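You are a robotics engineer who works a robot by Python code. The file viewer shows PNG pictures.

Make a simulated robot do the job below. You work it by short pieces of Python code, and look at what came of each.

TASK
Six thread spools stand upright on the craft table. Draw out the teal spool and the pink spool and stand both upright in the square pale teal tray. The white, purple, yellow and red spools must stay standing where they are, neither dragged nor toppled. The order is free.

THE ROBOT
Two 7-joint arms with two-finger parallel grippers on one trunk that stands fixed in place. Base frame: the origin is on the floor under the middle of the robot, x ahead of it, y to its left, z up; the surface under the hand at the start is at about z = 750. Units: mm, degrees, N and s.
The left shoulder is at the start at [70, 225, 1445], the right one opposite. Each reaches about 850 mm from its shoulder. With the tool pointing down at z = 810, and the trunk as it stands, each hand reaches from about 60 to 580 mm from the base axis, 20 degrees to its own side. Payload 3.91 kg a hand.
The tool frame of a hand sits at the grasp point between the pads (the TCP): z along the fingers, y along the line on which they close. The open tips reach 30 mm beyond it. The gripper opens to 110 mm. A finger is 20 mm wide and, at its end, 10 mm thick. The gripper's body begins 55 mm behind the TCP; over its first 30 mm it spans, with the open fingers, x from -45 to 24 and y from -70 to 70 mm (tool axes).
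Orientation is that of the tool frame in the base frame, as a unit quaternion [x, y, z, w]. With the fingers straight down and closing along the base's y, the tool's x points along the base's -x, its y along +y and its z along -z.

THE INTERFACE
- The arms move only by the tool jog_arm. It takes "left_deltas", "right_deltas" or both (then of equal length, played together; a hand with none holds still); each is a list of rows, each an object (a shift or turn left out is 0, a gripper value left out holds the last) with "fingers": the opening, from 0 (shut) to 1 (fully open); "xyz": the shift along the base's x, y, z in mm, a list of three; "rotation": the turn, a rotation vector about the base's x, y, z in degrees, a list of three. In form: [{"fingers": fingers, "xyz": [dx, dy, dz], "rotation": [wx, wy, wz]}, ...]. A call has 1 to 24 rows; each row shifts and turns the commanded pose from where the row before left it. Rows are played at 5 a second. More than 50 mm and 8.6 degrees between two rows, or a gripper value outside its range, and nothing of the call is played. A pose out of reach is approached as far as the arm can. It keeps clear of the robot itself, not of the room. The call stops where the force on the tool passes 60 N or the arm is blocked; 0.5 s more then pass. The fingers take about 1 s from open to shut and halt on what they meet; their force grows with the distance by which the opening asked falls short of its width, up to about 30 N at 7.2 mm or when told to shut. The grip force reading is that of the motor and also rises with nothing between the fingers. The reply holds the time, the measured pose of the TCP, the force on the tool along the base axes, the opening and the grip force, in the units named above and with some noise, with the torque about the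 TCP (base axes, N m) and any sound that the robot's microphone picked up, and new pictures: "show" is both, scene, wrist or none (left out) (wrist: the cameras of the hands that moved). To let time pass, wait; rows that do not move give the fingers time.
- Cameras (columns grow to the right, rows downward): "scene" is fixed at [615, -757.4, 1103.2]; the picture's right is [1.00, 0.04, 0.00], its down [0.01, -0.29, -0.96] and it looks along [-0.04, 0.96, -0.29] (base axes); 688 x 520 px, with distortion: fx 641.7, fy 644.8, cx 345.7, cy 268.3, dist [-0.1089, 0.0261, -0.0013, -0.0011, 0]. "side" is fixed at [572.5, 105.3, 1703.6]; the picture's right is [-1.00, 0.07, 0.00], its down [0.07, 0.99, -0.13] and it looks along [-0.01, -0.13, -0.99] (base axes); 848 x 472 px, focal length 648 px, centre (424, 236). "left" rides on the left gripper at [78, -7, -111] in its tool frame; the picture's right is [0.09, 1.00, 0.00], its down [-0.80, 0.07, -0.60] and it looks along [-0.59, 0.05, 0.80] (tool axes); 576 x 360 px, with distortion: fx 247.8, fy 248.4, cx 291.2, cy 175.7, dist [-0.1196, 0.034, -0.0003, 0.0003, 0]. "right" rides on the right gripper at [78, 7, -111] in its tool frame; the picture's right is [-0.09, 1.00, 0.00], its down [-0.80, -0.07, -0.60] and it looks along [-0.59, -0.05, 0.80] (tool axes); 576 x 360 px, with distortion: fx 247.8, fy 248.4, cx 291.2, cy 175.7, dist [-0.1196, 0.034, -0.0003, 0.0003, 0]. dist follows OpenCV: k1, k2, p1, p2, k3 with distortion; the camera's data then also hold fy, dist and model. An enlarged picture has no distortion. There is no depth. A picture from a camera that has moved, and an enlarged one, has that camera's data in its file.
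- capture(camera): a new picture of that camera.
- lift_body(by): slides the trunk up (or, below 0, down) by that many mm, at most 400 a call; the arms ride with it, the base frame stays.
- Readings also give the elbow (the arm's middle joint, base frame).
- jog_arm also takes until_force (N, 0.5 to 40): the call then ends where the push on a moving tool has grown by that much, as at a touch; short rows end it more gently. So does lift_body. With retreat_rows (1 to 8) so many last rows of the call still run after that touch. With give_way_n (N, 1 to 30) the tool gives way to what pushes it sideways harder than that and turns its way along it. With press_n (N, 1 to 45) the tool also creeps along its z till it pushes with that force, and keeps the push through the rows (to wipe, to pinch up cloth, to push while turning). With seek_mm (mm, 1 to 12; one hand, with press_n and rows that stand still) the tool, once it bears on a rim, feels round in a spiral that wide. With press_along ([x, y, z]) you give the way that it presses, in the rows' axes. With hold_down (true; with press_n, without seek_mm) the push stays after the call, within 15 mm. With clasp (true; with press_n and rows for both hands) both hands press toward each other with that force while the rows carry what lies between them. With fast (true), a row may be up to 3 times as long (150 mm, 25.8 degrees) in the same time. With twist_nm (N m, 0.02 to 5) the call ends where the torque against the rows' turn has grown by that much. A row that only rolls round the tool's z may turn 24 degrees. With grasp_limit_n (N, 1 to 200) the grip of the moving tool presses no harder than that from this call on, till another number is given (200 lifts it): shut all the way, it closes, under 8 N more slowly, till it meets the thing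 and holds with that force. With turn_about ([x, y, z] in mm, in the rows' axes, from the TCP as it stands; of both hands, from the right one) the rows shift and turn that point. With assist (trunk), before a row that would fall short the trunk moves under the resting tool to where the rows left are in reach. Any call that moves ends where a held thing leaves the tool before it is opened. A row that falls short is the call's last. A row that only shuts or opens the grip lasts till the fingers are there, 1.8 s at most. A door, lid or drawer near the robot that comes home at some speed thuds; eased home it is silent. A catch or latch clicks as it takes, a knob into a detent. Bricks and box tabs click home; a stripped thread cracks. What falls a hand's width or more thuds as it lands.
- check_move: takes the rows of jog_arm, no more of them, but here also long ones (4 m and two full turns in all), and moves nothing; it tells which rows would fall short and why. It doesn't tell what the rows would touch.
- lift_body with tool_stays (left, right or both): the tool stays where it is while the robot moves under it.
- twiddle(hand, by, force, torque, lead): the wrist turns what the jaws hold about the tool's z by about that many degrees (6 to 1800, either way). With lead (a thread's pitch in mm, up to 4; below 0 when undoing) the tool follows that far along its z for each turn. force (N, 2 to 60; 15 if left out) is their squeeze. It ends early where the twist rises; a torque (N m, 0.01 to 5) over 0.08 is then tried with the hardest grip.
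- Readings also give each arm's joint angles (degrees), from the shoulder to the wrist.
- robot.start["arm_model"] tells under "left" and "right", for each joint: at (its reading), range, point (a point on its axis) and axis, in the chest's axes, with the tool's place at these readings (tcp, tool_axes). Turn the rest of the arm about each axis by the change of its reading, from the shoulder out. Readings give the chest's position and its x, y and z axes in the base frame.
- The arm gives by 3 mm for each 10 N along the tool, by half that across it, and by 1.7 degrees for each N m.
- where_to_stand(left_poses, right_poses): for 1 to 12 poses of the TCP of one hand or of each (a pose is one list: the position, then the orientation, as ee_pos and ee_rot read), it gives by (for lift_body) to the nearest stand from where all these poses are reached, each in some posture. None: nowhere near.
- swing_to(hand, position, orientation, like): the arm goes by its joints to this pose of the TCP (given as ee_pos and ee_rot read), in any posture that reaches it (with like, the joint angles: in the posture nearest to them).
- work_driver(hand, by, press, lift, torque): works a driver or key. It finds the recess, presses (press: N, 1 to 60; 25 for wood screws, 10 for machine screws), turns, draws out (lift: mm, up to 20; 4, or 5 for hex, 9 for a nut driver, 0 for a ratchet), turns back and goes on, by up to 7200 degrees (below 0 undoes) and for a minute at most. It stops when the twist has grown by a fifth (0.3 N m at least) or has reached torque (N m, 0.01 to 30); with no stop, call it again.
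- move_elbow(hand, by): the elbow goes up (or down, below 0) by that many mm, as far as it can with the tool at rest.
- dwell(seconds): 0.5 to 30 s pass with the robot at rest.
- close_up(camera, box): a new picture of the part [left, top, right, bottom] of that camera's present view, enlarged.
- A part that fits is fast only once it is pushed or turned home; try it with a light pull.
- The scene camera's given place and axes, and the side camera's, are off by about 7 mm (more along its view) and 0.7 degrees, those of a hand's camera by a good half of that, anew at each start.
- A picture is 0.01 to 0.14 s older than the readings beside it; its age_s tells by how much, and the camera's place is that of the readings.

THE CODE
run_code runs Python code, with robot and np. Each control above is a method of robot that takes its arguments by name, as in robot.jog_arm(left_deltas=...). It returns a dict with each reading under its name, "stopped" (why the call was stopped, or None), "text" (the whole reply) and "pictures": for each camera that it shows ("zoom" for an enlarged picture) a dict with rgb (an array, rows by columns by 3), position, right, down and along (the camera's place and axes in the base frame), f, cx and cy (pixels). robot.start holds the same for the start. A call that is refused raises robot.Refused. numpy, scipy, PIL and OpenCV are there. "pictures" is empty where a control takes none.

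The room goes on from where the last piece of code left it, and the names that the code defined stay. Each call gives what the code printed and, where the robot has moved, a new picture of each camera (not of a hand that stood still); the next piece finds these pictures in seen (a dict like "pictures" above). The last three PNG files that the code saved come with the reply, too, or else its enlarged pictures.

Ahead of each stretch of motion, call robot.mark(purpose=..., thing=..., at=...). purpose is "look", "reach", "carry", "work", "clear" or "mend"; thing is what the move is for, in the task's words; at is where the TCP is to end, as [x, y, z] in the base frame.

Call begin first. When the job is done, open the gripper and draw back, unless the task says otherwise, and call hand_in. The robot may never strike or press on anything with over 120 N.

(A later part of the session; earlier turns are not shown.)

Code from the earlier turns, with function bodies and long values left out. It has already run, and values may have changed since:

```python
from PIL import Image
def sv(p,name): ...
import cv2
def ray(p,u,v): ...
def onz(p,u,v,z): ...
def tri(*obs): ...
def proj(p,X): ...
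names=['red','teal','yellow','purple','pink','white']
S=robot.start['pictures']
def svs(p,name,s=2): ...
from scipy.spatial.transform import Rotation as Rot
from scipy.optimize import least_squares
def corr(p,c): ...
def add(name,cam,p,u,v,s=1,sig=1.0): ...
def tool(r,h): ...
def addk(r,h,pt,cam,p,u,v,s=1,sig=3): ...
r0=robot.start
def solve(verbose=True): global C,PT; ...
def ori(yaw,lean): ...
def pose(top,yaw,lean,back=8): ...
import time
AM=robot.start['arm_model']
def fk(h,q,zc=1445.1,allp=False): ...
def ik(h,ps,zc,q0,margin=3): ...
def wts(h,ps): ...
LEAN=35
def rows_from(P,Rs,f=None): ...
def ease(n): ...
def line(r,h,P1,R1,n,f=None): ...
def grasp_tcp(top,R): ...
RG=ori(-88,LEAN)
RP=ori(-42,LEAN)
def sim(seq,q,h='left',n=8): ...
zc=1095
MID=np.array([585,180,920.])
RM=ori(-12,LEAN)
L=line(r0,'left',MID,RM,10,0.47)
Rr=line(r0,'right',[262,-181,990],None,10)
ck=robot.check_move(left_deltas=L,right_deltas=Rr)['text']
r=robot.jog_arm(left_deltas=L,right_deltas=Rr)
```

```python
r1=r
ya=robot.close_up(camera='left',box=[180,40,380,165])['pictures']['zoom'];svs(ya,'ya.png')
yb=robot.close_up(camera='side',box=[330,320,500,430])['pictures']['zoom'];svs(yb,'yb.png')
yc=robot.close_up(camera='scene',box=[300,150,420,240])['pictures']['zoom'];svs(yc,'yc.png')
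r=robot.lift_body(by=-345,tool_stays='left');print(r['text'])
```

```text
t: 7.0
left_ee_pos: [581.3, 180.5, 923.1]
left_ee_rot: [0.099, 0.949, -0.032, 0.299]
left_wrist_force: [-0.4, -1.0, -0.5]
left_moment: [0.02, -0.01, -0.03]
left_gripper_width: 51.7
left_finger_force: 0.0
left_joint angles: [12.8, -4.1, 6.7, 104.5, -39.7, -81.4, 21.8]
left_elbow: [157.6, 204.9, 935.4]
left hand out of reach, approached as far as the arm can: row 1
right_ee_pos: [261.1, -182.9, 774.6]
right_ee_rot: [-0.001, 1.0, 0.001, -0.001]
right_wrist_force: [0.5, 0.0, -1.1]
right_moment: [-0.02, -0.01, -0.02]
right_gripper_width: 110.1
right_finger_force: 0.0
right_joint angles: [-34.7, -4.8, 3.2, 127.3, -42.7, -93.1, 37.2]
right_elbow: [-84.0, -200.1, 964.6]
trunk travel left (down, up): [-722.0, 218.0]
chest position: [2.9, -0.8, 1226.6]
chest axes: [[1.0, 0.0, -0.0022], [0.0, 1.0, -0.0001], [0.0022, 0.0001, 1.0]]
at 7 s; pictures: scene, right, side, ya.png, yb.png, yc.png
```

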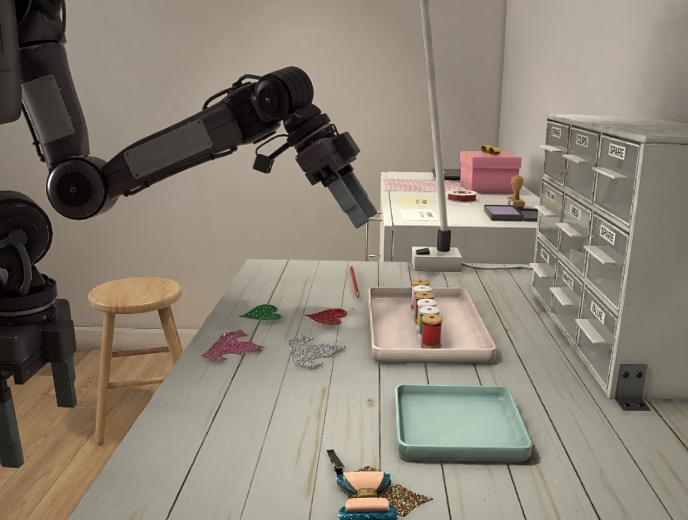

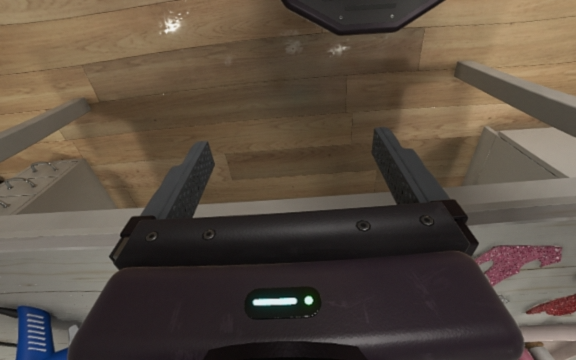

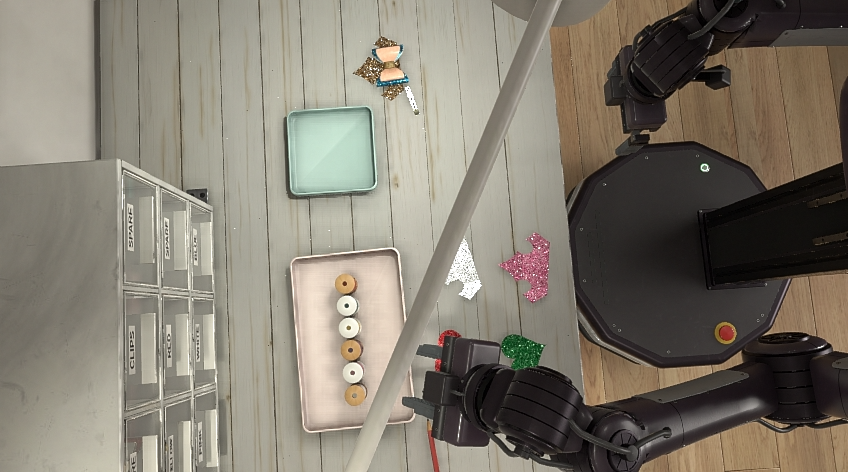

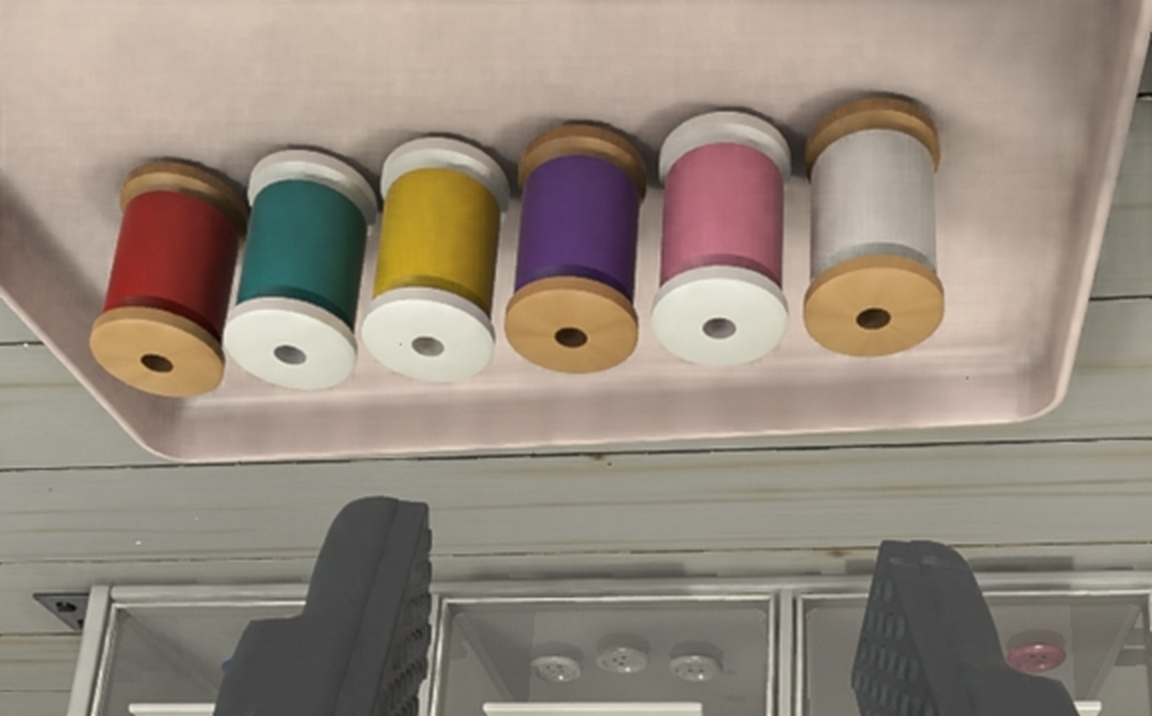

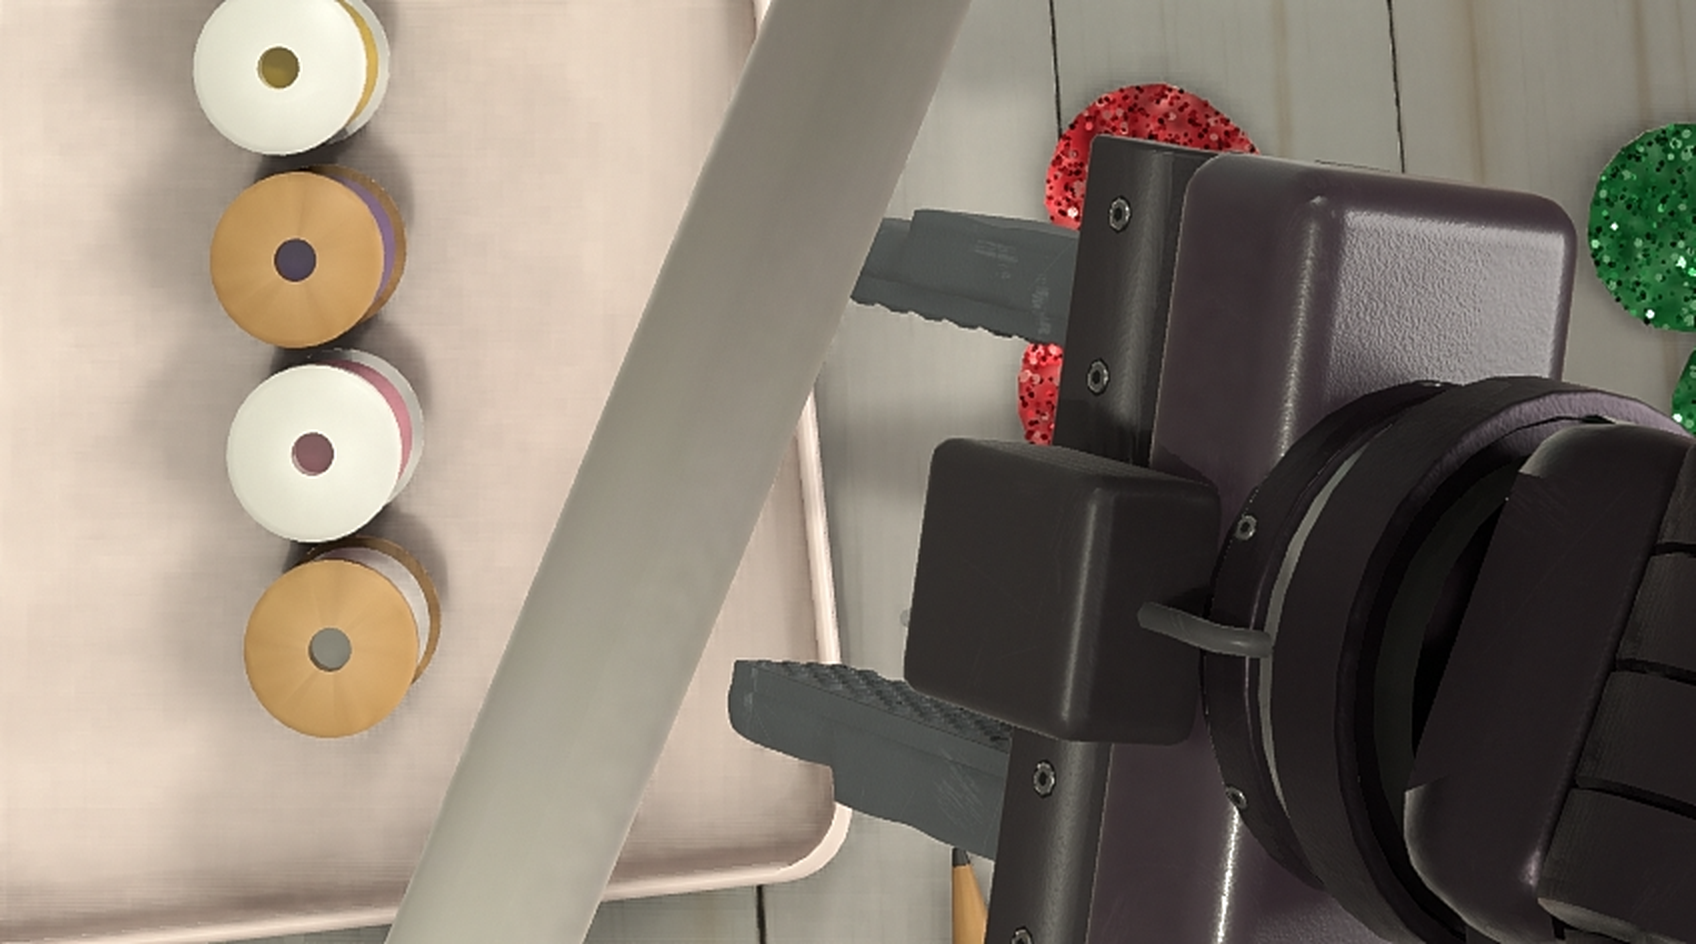

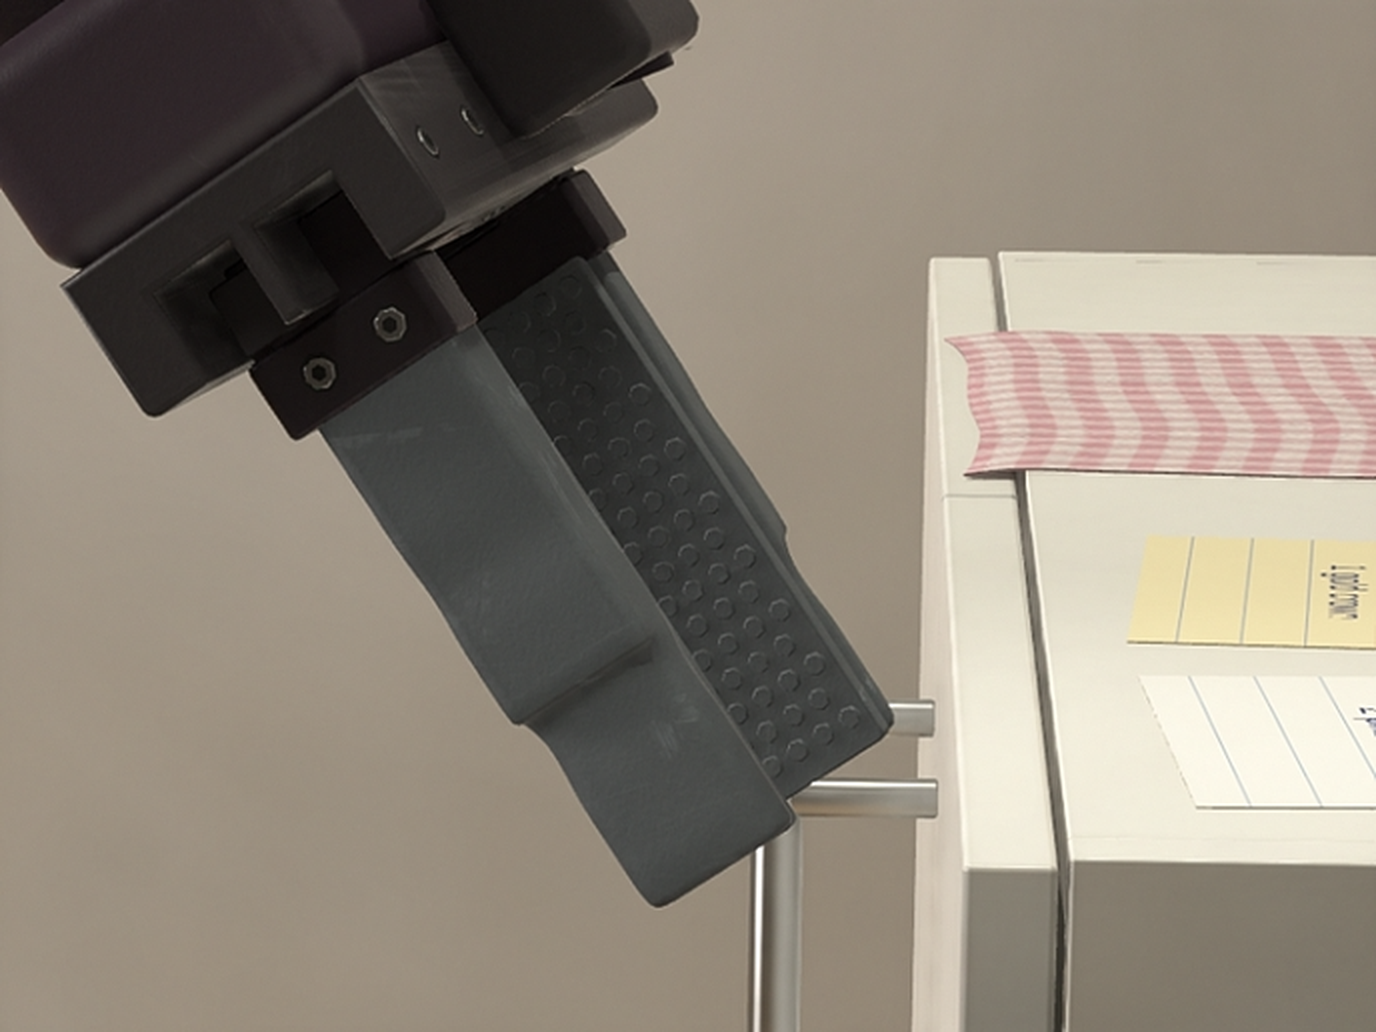

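```python
for n,uv in zip(names,[(156,363),(289.5,354.5),(427.5,346),(571,337),(719.5,328),(873.5,318.5)]): add(n,'left',ya,*uv,2)
addk(r1,'left',(-10,26,30),'side',yb,735,661,2,3)
addk(r1,'left',(0,-34,30),'scene',yc,724,867,2,3)
addk(r1,'left',(10,-26.4,30),'left',ya,427,503,2,3)
addk(r1,'left',(10,26.4,30),'left',ya,882,541,2,3)
solve()
sc=corr(S['scene'],C['scene'])
lp=corr(robot.capture(camera='left')['pictures']['left'],C['left'])
print('lamp foot',tri((sc,444,231),(lp,528,136)))
# lamp rod: intersect left-cam ray with the plane of the rod in the scene picture
o,d1=ray(sc,444,231);_,d2=ray(sc,425,0);nn=np.cross(d1,d2)
for uv in [(530,200),(526,300)]:
    o2,d=ray(lp,*uv);print('rod',(o2+d*((o-o2)@nn)/(d@nn)).round(0))
def chain(r,wps,h='left'):
    P=[np.array(r[h+'_ee_pos'])]+[np.array(w[0],float) for w in wps];Rs=[Rot.from_quat(r[h+'_ee_rot'])]+[w[1] for w in wps]
    return rows_from(P,Rs)
g=grasp_tcp(PT['pink'],RG);g2=grasp_tcp(PT['teal'],RG)
for dz in (70,90,110,130,160):
  for yp in (-42,-32):
    RP=ori(yp,LEAN)
    W=[(g+[0,0,45],RG),(g,RG),(g+[0,0,62],RG),(grasp_tcp([669,-166,850],RP),RP),(grasp_tcp([669,-166,796],RP),RP),(grasp_tcp([669,-166,845],RP),RP),(g2+[0,0,45],RG),(g2,RG),(g2+[0,0,62],RG),(grasp_tcp([712,-121,850],RP),RP),(grasp_tcp([712,-121,796],RP),RP)]
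    print(dz,yp,robot.check_move(left_deltas=chain(r,[(p+[0,0,dz],R) for p,R in W]))['text'])
```

```text
res gtip left [-0.8 -1.6]
  res stip right [0.3 2.1]
  kn scene [-0.3 -0.2]
  kn scene [-0.6 -0.5]
  kn side [-0.7  3. ]
  kn side [-2.1 -1.4]
  kn side [ 3.9 -0.6]
  kn left [ 1.5 -0.1]
  kn left [1.  2.4]
  kn left [-6.5 -0.9]
  kn left [-7.2  2. ]
  kn right [-1.3 -2.5]
  kn side [0.1 1.3]
  kn scene [-1.5  0.2]
  kn left [ 2.6 -0.3]
  kn left [ 2.8 -0.5]
scene [-8.68 -0.68 10.63  0.11 -0.33 -0.46]
side [-3.72  1.53 -4.18 -0.17 -0.16 -0.02]
left [-1.14 -0.79 -1.18 -0.35  0.34  0.01]
right [ 0.31 -0.76 -7.54  0.03  0.18  0.  ]
table 750.1972421867291
red [686.7  52.  796.8]
teal [685.7  82.9 796.9]
yellow [684.6 113.7 796.9]
purple [683.5 144.7 796.9]
pink [682.5 175.5 796.9]
white [681.4 206.3 797. ]
lamp foot (array([741.5, 452.5, 819.5]), [0.6, 0.6])
rod [729. 424. 904.]
rod [ 714.  387. 1003.]
70 -42 every row is in reach
70 -32 every row is in reach
90 -42 every row is in reach
90 -32 every row is in reach
110 -42 left hand would fall short: row 4 (row 4: joint 4, 5 at its end (1 is at the shoulder); short by 285.0 mm and 38.0 degrees; another posture of the arm reaches the last pose; with assist the robot looks for a place from which the rows are in reach)
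110 -32 left hand would fall short: row 4 (row 4: joint 4, 5 at its end (1 is at the shoulder); short by 299.0 mm and 48.0 degrees; another posture of the arm reaches the last pose; with assist the robot looks for a place from which the rows are in reach)
130 -42 every row is in reach
130 -32 every row is in reach
160 -42 every row is in reach
160 -32 every row is in reach
at 7 s; pictures: scene, side
```

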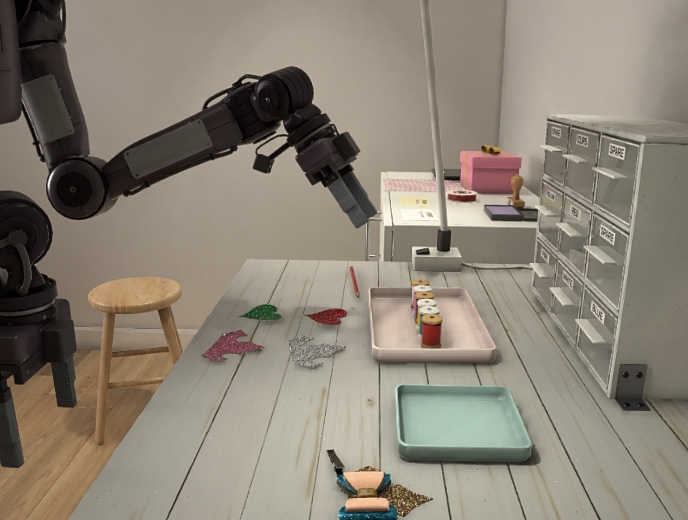

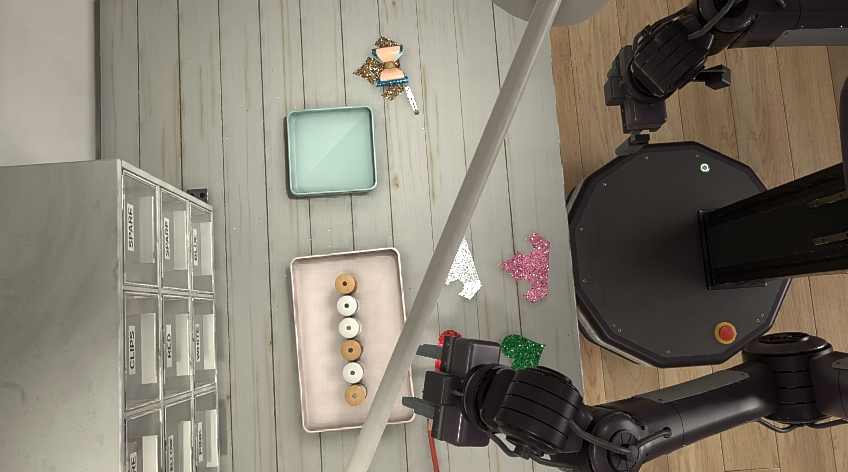

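```python
yd=robot.close_up(camera='left',box=[430,40,576,340])['pictures']['zoom'];svs(yd,'yd.png')
def ikfix(ps,zc,j,val,q0):
    rg=np.array(AM['left']['range']);Rt=Rot.from_quat(ps[3:]).as_matrix()
    def rr(q):
        P,R=fk('left',q,zc);return np.r_[P-ps[:3],300*Rot.from_matrix(R@Rt.T).as_rotvec(),5*(q[j]-val)]
    s=least_squares(rr,np.clip(q0,rg[:,0]+.1,rg[:,1]-.1),bounds=(rg[:,0],rg[:,1]),max_nfev=40)
    return s.x,np.linalg.norm(s.fun[:6])
for nm,yaw,lean in (('teal',-86,35),('pink',-86,28)):
  for zc in (1150,1096):
    R=ori(yaw,lean);ps=np.r_[grasp_tcp(PT[nm],R),R.as_quat()];print(nm,zc)
    q=np.array([55,-15,30,40,0,-90,-90.])
    for q5 in (10,-5,-20,-35,-50,-65):
        q,e=ikfix(ps,zc,4,q5,q);print('   ',q.round(0),round(e,1))
```

```text
teal 1150
    [  56.  -15.   33.   38.   10.  -89. -104.] 0.0
    [ 55. -14.  34.  39.  -5. -90. -91.] 0.0
    [ 55. -12.  35.  36. -20. -89. -77.] 0.0
    [ 57.  -8.  34.  30. -35. -85. -63.] 0.0
    [ 64.  -0.  24.  13. -50. -73. -48.] 0.0
    [ 68.   3.   9.   7. -65. -59. -31.] 12.1
teal 1096
    [  56.  -17.   30.   46.   10.  -97. -101.] 0.0
    [ 56. -16.  33.  47.  -5. -97. -88.] 0.0
    [ 56. -15.  36.  45. -20. -97. -75.] 0.0
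    [ 58. -13.  38.  40. -35. -95. -62.] 0.0
    [ 61.  -9.  37.  32. -50. -92. -48.] 0.0
    [ 72.   2.  18.   7. -65. -69. -31.] 0.5
pink 1150
    [  55.   -8.   28.   41.   10.  -94. -107.] 0.0
    [ 54.  -7.  30.  41.  -5. -95. -94.] 0.0
    [ 55.  -5.  32.  39. -20. -94. -81.] 0.0
    [ 56.  -2.  33.  34. -35. -92. -67.] 0.0
    [ 61.   3.  28.  22. -50. -84. -53.] 0.0
    [ 69.  10.  11.   7. -65. -67. -36.] 8.5
pink 1096
    [  56.   -9.   26.   48.   10. -102. -104.] 0.0
    [  55.   -9.   30.   48.   -5. -102.  -92.] 0.0
    [  56.   -8.   34.   46.  -20. -102.  -79.] 0.0
    [  58.   -6.   37.   42.  -35. -101.  -66.] 0.0
    [ 61.  -3.  38.  35. -50. -99. -53.] 0.0
    [ 67.   5.  30.  18. -65. -88. -37.] 0.0
at 7 s; pictures: yd.png
```

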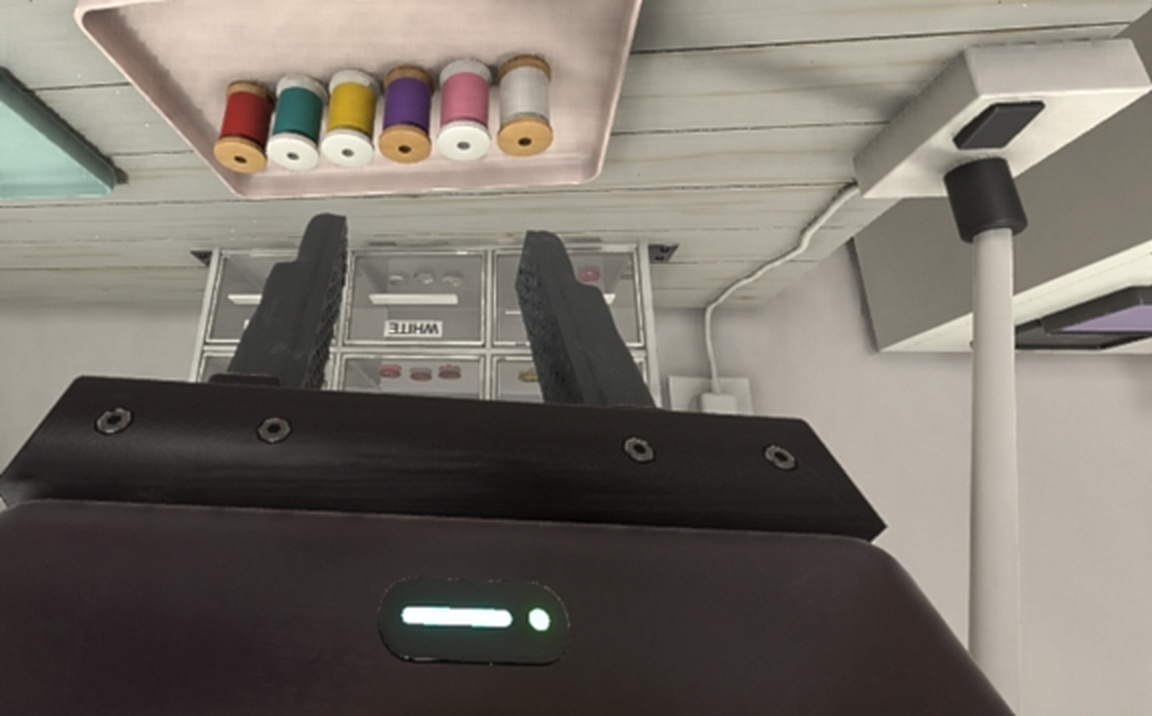

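```python
RG1=ori(-86,35);RP1=ori(-38,35);RG2=ori(-86,28);RP2=ori(-40,28)
PA=np.array([698,-154,797.]);PB=np.array([667,-120,797.])
g1=grasp_tcp(PT['teal'],RG1);g2=grasp_tcp(PT['pink'],RG2);p1=grasp_tcp(PA,RP1);p2=grasp_tcp(PB,RP2)
U=lambda z:np.array([0,0,z])
for dz in (60,70,80,90,100,110,125,140):
    W=[(g1+U(45),RG1),(g1,RG1),(g1+U(62),RG1),(np.array([675,-30,866]),ori(-56,35)),(p1+U(45),RP1),(p1,RP1),(p1+U(55)+[-20,16,0],RP1),(np.array([660,20,866]),ori(-60,31)),(g2+U(45),RG2),(g2,RG2),(g2+U(62),RG2),(np.array([660,20,866]),ori(-58,28)),(p2+U(45),RP2),(p2,RP2)]
    print(dz,robot.check_move(left_deltas=chain(r,[(p+[0,0,dz],R) for p,R in W]))['text'])
for dz in (85,125):
    zc=1226.6-dz;print(zc)
    sim([('s',np.array(r['left_ee_pos'])-U(dz),Rot.from_quat(r['left_ee_rot']),zc)]+[(str(i),p,R,zc) for i,(p,R) in enumerate(W)],np.array(r['left_joint angles']),n=6)
```

```text
60 left hand would fall short: row 6 (row 6: the arm would meet the robot's body; short by 26.0 mm and 0.0 degrees; another posture of the arm reaches the last pose; with assist the robot looks for a place from which the rows are in reach)
70 every row is in reach
80 left hand would fall short: row 6 (row 6: the arm would meet the robot's body; short by 12.0 mm and 0.0 degrees; another posture of the arm reaches the last pose; with assist the robot looks for a place from which the rows are in reach)
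90 every row is in reach
100 every row is in reach
110 every row is in reach
125 every row is in reach
140 every row is in reach
1141.6
   0 [ 62.  -7.  36.  29. -53. -90. -45.] err 0.0 elbow [ 342.  200. 1014.]
   1 [ 60.  -5.  31.  24. -46. -82. -52.] err 0.0 elbow [ 339.  211. 1007.]
   2 [ 63.  -8.  39.  31. -55. -93. -43.] err 0.0 elbow [ 343.  194. 1018.]
   3 [ 43. -20.   9.  60. -37. -79. -14.] err 0.0 elbow [280. 126. 950.]
   4 [ 54. -21. -21.  40. -18. -59.  11.] err 0.0 elbow [305. 111. 992.]
   5 [ 54. -21. -23.  32. -16. -52.  10.] err 0.0 elbow [306. 110. 993.]
   6 [ 47. -18. -21.  53. -22. -66.  14.] err 0.0 elbow [289. 124. 962.]
   7 [ 46. -17.  17.  59. -59. -86.  -4.] err 0.0 elbow [291. 142. 955.]
   8 [ 65.   2.  34.  24. -61. -93. -41.] err 0.0 elbow [ 348.  249. 1029.]
   9 [ 62.   4.  28.  21. -53. -85. -49.] err 0.0 elbow [ 343.  255. 1018.]
   10 [ 66.   2.  37.  25. -64. -96. -38.] err 0.0 elbow [ 351.  247. 1035.]
   11 [ 46. -16.  14.  59. -58. -87.  -1.] err 0.0 elbow [294. 145. 957.]
   12 [ 48. -18. -18.  50. -28. -72.  15.] err 0.0 elbow [295. 124. 969.]
   13 [ 47. -17. -21.  46. -25. -66.  14.] err 0.0 elbow [293. 129. 963.]
1101.6
   0 [ 65.  -8.  41.  30. -60. -96. -37.] err 0.0 elbow [348. 196. 990.]
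   1 [ 62.  -6.  35.  27. -55. -88. -43.] err 0.0 elbow [343. 206. 976.]
   2 [ 67.  -9.  43.  31. -61. -99. -36.] err 0.0 elbow [350. 192. 997.]
   3 [ 48. -20.  11.  60. -46. -83.  -6.] err 0.0 elbow [292. 124. 926.]
   4 [ 55. -21. -19.  43. -23. -64.  15.] err 0.0 elbow [310. 111. 960.]
   5 [ 54. -20. -22.  38. -20. -58.  14.] err 0.0 elbow [307. 114. 953.]
   6 [ 49. -19. -19.  55. -26. -71.  17.] err 0.0 elbow [295. 120. 932.]
   7 [ 50. -21.  23.  61. -62. -94.  -3.] err 0.0 elbow [299. 125. 933.]
   8 [  67.   -1.   43.   30.  -63. -103.  -40.] err 0.0 elbow [352. 232. 996.]
   9 [ 63.   1.  35.  27. -58. -94. -45.] err 0.0 elbow [345. 242. 980.]
   10 [  68.   -2.   46.   31.  -64. -107.  -38.] err 0.0 elbow [ 355.  227. 1003.]
   11 [ 50. -20.  20.  61. -59. -95.  -2.] err 0.0 elbow [299. 126. 933.]
   12 [ 51. -20. -15.  53. -32. -77.  17.] err 0.0 elbow [300. 118. 939.]
   13 [ 49. -18. -19.  50. -30. -71.  17.] err 0.0 elbow [297. 127. 929.]
at 7 s; pictures: scene, side
```

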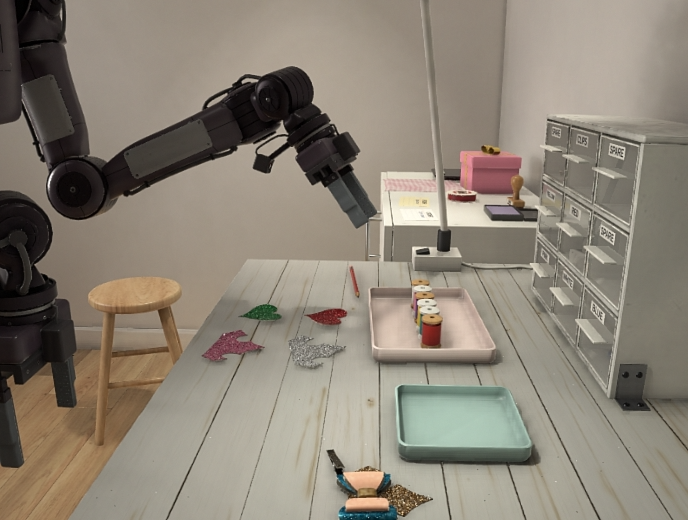

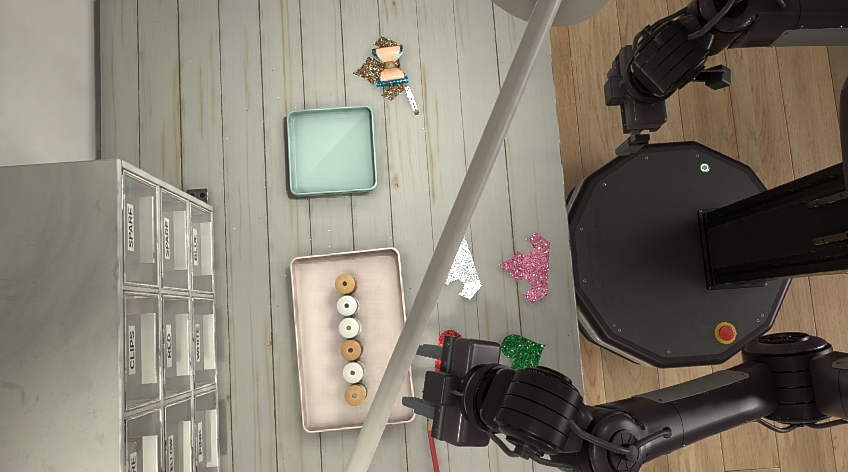

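```python
L=line(r,'left',g1+U(80),RG1,12)
ck=robot.check_move(left_deltas=L+[{'xyz':[0,0,115]}])['text'];print(ck)
assert 'every row' in ck
robot.mark(purpose='reach',thing='teal spool',at=[float(v) for v in g1])
r=robot.jog_arm(left_deltas=L);print(r['text'])
if r['stopped'] is None and np.linalg.norm(np.array(r['left_ee_pos'])-g1-U(80))<10:
    r=robot.lift_body(by=float(1111-r['chest position'][2]),tool_stays='left');print(r['text'])
print(g1)
```

```text
every row is in reach
t: 11.0
left_ee_pos: [685.0, 92.7, 884.0]
left_ee_rot: [0.648, 0.698, -0.206, 0.223]
left_wrist_force: [0.5, 0.0, 0.1]
left_moment: [-0.02, -0.01, 0.04]
left_gripper_width: 51.7
left_finger_force: 0.0
left_joint angles: [65.3, 0.7, 22.0, 11.6, -55.0, -70.8, -42.5]
left_elbow: [352.1, 237.1, 1117.9]
right_ee_pos: [261.2, -182.9, 774.4]
right_ee_rot: [-0.001, 1.0, 0.001, -0.001]
right_wrist_force: [0.1, 0.0, -0.1]
right_moment: [0.01, 0.01, 0.0]
right_gripper_width: 110.1
right_finger_force: 0.0
right_joint angles: [-34.9, -4.7, 3.2, 127.4, -42.7, -93.0, 37.3]
right_elbow: [-84.0, -204.1, 966.4]
left joints allow a turn about the tool's z of: [120.0, -310.0]
trunk travel left (down, up): [-722.0, 218.0]
chest position: [3.5, 0.1, 1225.5]
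chest axes: [[1.0, 0.0, -0.0033], [0.0, 1.0, -0.0001], [0.0033, 0.0001, 1.0]]
t: 13.3
left_ee_pos: [685.2, 90.7, 885.6]
left_ee_rot: [0.648, 0.699, -0.206, 0.223]
left_wrist_force: [0.1, -0.3, 0.0]
left_moment: [-0.04, 0.0, 0.01]
left_gripper_width: 51.7
left_finger_force: 0.1
left_joint angles: [73.8, 0.1, 30.1, 14.2, -76.0, -83.2, -18.7]
left_elbow: [361.7, 235.4, 1045.2]
right_ee_pos: [261.6, -181.9, 660.0]
right_ee_rot: [-0.001, 1.0, 0.001, -0.001]
right_wrist_force: [-0.4, 0.9, -0.5]
right_moment: [0.0, 0.03, 0.02]
right_gripper_width: 110.1
right_finger_force: 0.0
right_joint angles: [-34.8, -4.8, 3.3, 127.3, -43.2, -93.0, 37.8]
right_elbow: [-87.0, -200.5, 853.6]
trunk travel left (down, up): [-607.0, 333.0]
chest position: [4.4, 0.3, 1112.3]
chest axes: [[1.0, 0.0, -0.0034], [0.0, 1.0, -0.0002], [0.0034, 0.0002, 1.0]]
[685.13907929  90.93506596 804.32417874]
at 13 s; pictures: scene, right, left, side
```

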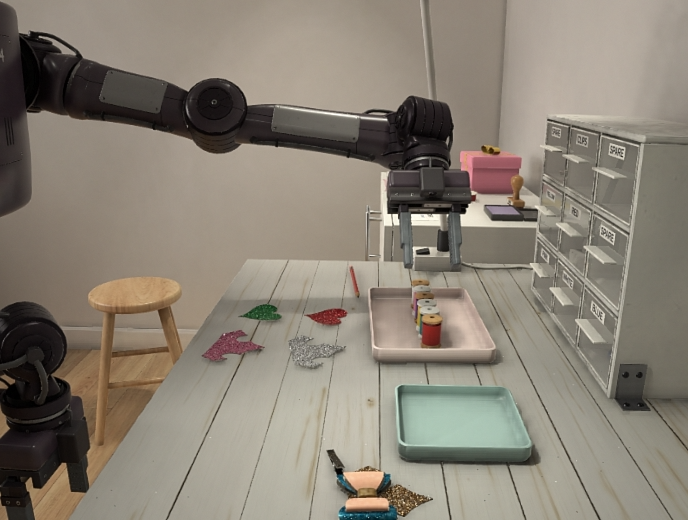

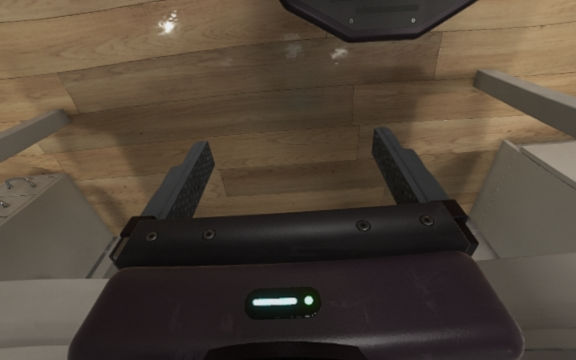

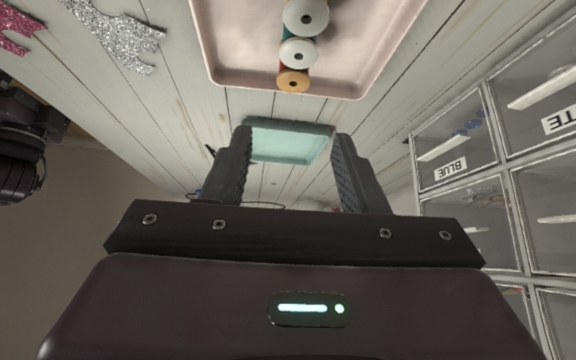

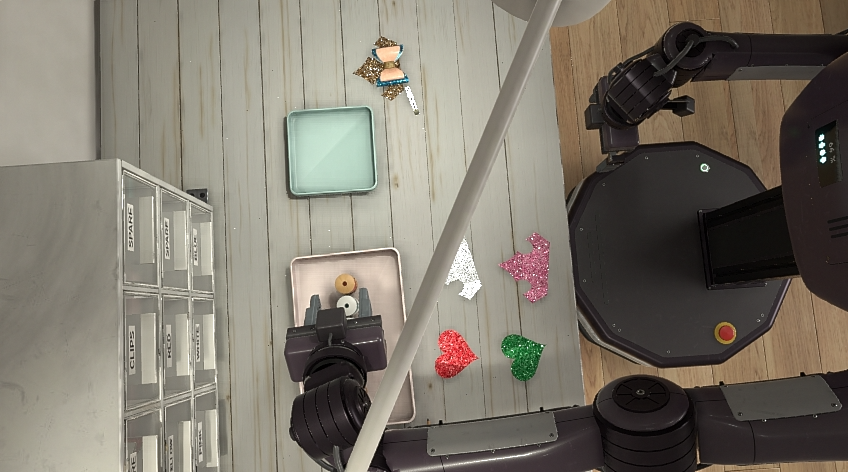

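```python
r2=r
xa=robot.close_up(camera='left',box=[190,0,410,160])['pictures']['zoom']
xb=robot.close_up(camera='side',box=[285,260,405,335])['pictures']['zoom']
xc=robot.close_up(camera='scene',box=[370,240,500,350])['pictures']['zoom']
def overlay(p,cam,r,name,pts=None):
    q=corr(p,C[cam]);im=cv2.resize(p['rgb'],None,fx=2,fy=2,interpolation=cv2.INTER_CUBIC)
    P,R=tool(r,'left');w=r['left_gripper_width']/2
    for X in (pts if pts is not None else [PT[n] for n in names]):
        cv2.drawMarker(im,tuple(int(round(v)) for v in 2*proj(q,X)),(255,0,0),cv2.MARKER_CROSS,14,1)
    for sx in (-10,10):
        for sy in (-w,w):
            cv2.drawMarker(im,tuple(int(round(v)) for v in 2*proj(q,P+R@[sx,sy,30])),(0,255,0),cv2.MARKER_CROSS,14,1)
    Image.fromarray(im).save(name)
overlay(xa,'left',r,'xa.png');overlay(xb,'side',r,'xb.png');overlay(xc,'scene',r,'xc.png')
print(robot.check_move(left_deltas=chain(r,W))['text'])
```

```text
left hand would fall short: row 5 (row 5: the arm would meet the robot's body; short by 17.0 mm and 3.0 degrees; another posture of the arm reaches the last pose; with assist the robot looks for a place from which the rows are in reach)
at 13 s; pictures: scene, side, xa.png, xb.png, xc.png
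```

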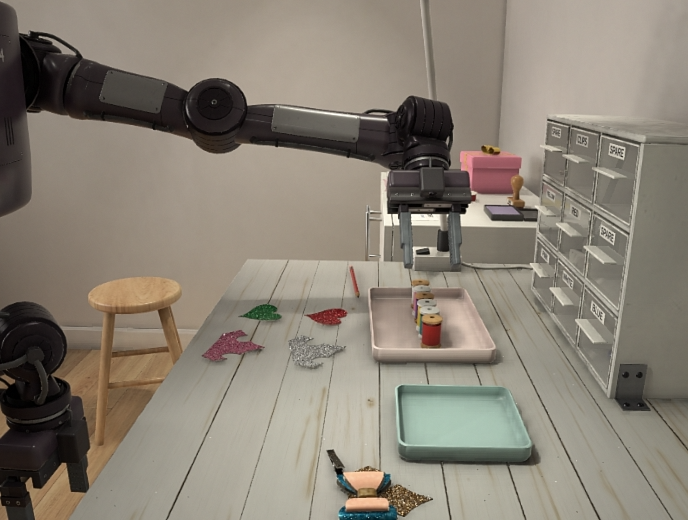

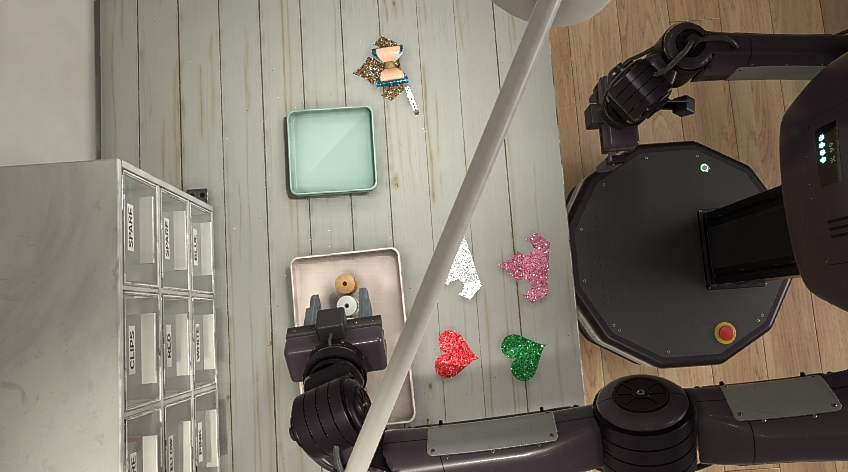

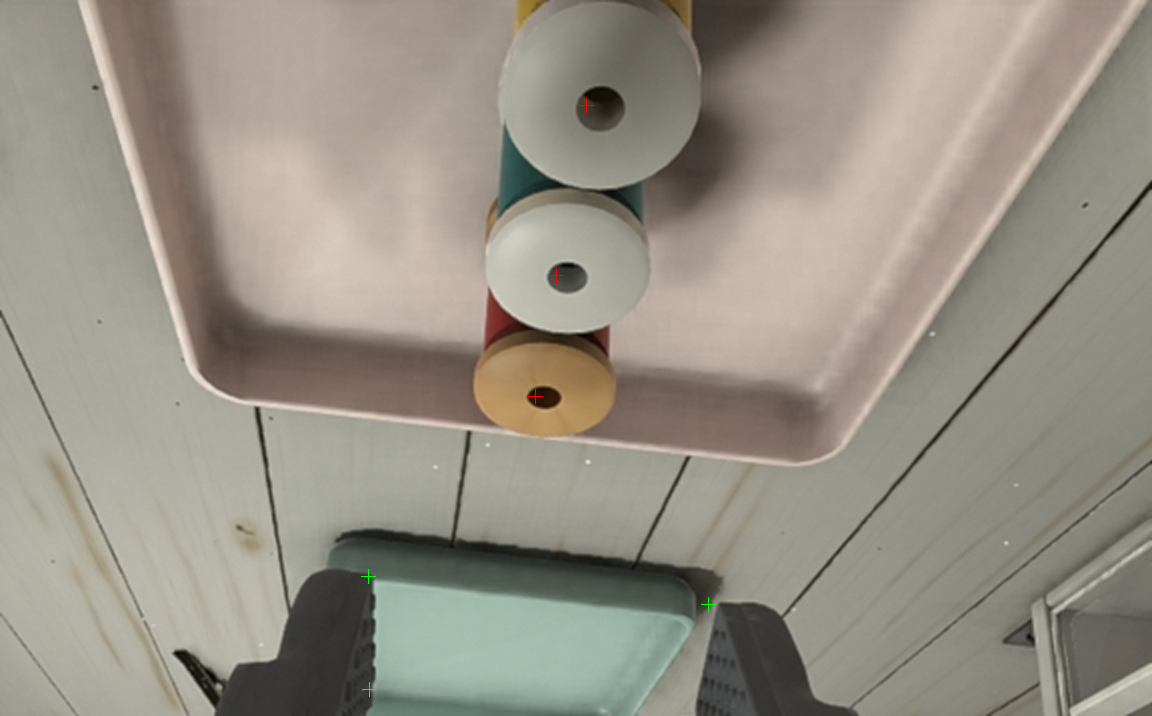

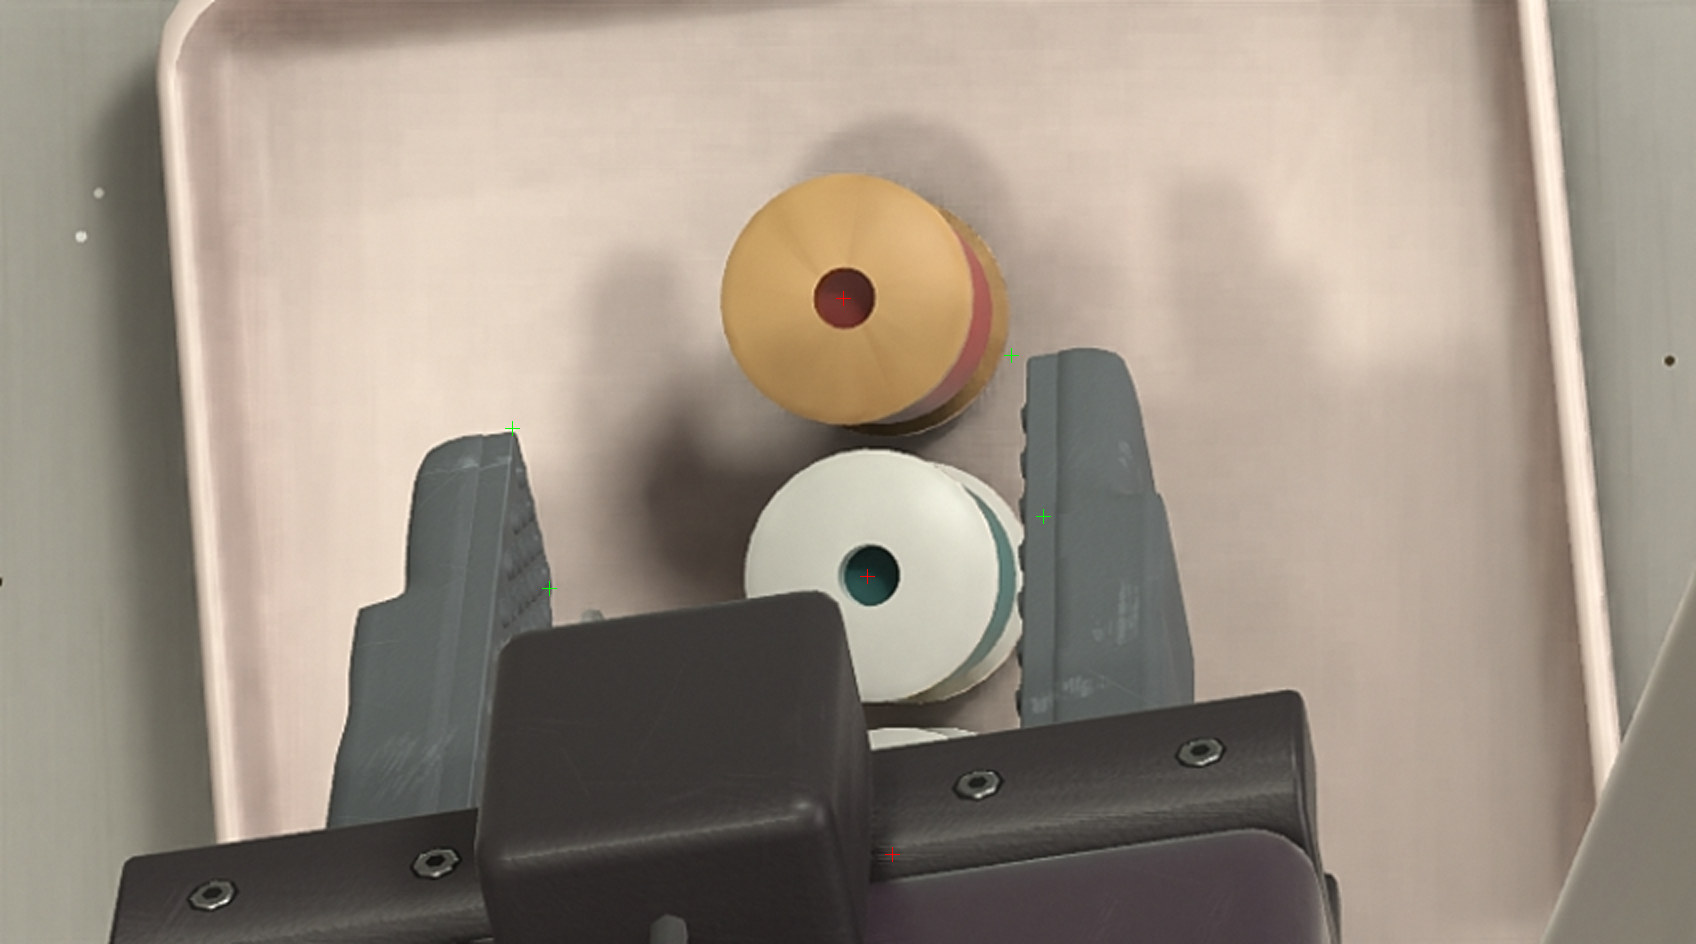

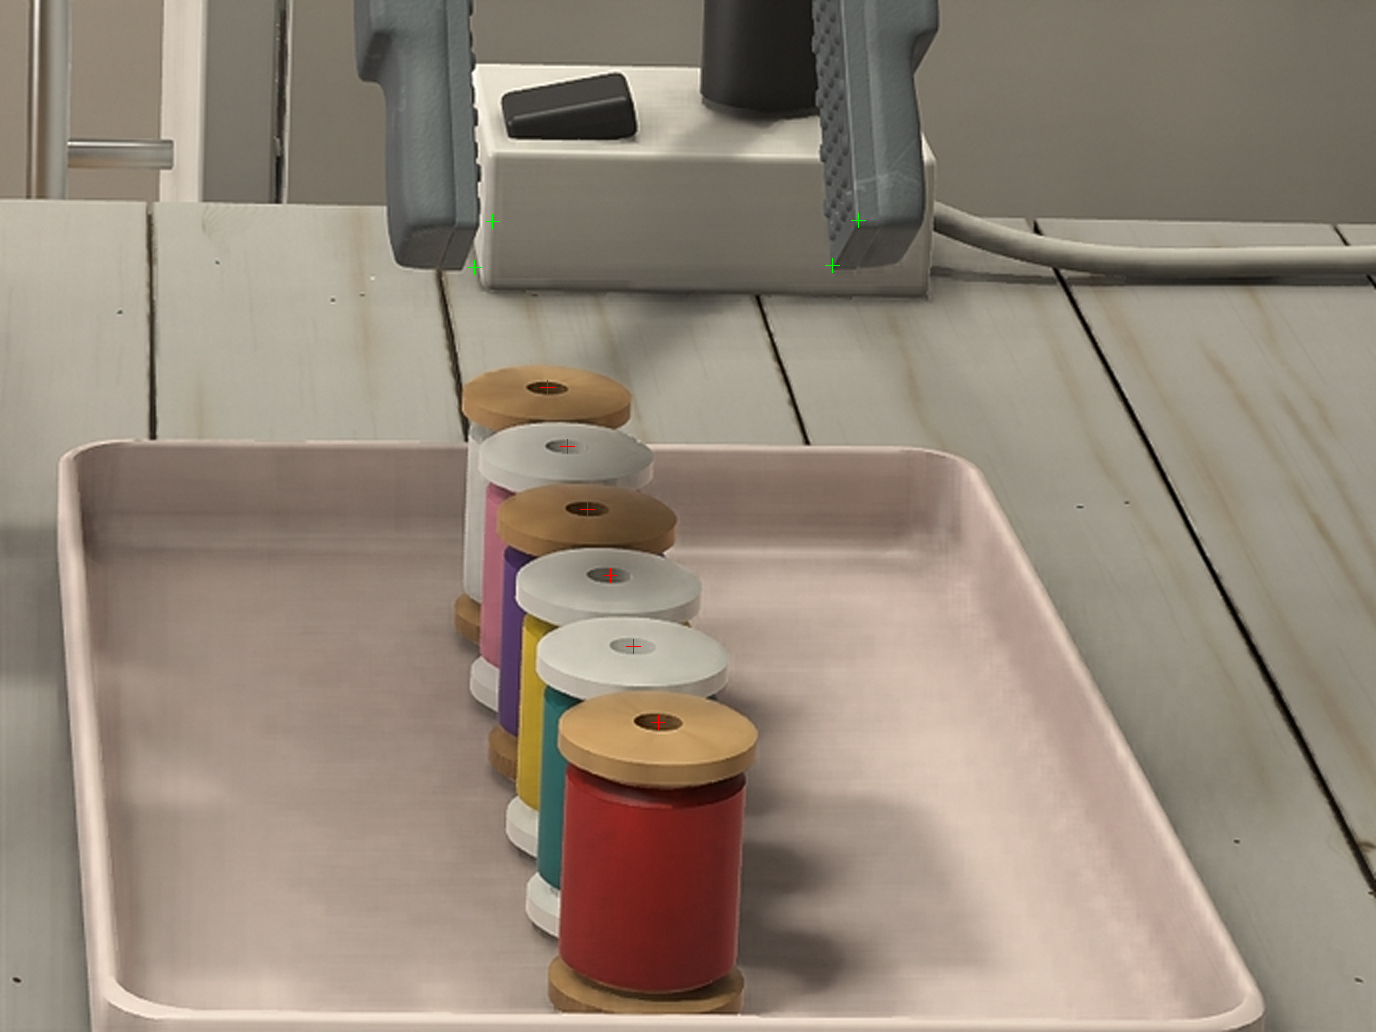

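```python
OFF=np.array([1.1,0,0])
g1=grasp_tcp(PT['teal']+OFF,RG1)
t0=time.time()
for pl in [(698,-154),(690,-156),(712,-121),(668,-164)]:
  for yp in (-28,-38,-46):
    s=''
    for ym,Pm in ((-56,[675,-30,866]),(-45,[680,-30,866])):
        Rp=ori(yp,35);p=grasp_tcp([*pl,797],Rp)
        t=robot.check_move(left_deltas=chain(r,[(g1,RG1),(g1+U(60),RG1),(np.array(Pm),ori(ym,35)),(p+U(40),Rp),(p-U(3),Rp)]))['text']
        s+=' | '+('ok' if 'every' in t else t[28:125])
    print(pl,yp,s)
print(time.time()-t0)
```

```text
(698, -154) -28  | row 4 (row 4: the arm would meet the robot's body; short by 20.0 mm and 4.0 degrees; another post | row 4 (row 4: the arm would meet the robot's body; short by 21.0 mm and 3.0 degrees; another post
(698, -154) -38  | row 4 (row 4: the arm would meet the robot's body; short by 7.0 mm and 1.0 degrees; another postu | row 4 (row 4: the arm would meet the robot's body; short by 9.0 mm and 1.0 degrees; another postu
(698, -154) -46  | row 4 (row 4: the arm would meet the robot's body; short by 20.0 mm and 2.0 degrees; another post | ok
(690, -156) -28  | row 4 (row 4: the arm would meet the robot's body; short by 21.0 mm and 5.0 degrees; another post | row 4 (row 4: the arm would meet the robot's body; short by 9.0 mm and 1.0 degrees; another postu
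(690, -156) -38  | row 4 (row 4: the arm would meet the robot's body; short by 9.0 mm and 1.0 degrees; another postu | row 4 (row 4: the arm would meet the robot's body; short by 9.0 mm and 1.0 degrees; another postu
(690, -156) -46  | ok | ok
(712, -121) -28  | ok | ok
(712, -121) -38  | ok | ok
(712, -121) -46  | ok | ok
(668, -164) -28  | row 4 (row 4: the arm would meet the robot's body; short by 21.0 mm and 4.0 degrees; another post | row 4 (row 4: the arm would meet the robot's body; short by 21.0 mm and 3.0 degrees; another post
(668, -164) -38  | ok | row 4 (row 4: the arm would meet the robot's body; short by 12.0 mm and 1.0 degrees; another post
(668, -164) -46  | ok | ok
10.497780561447144
at 13 s; pictures: scene, side
```

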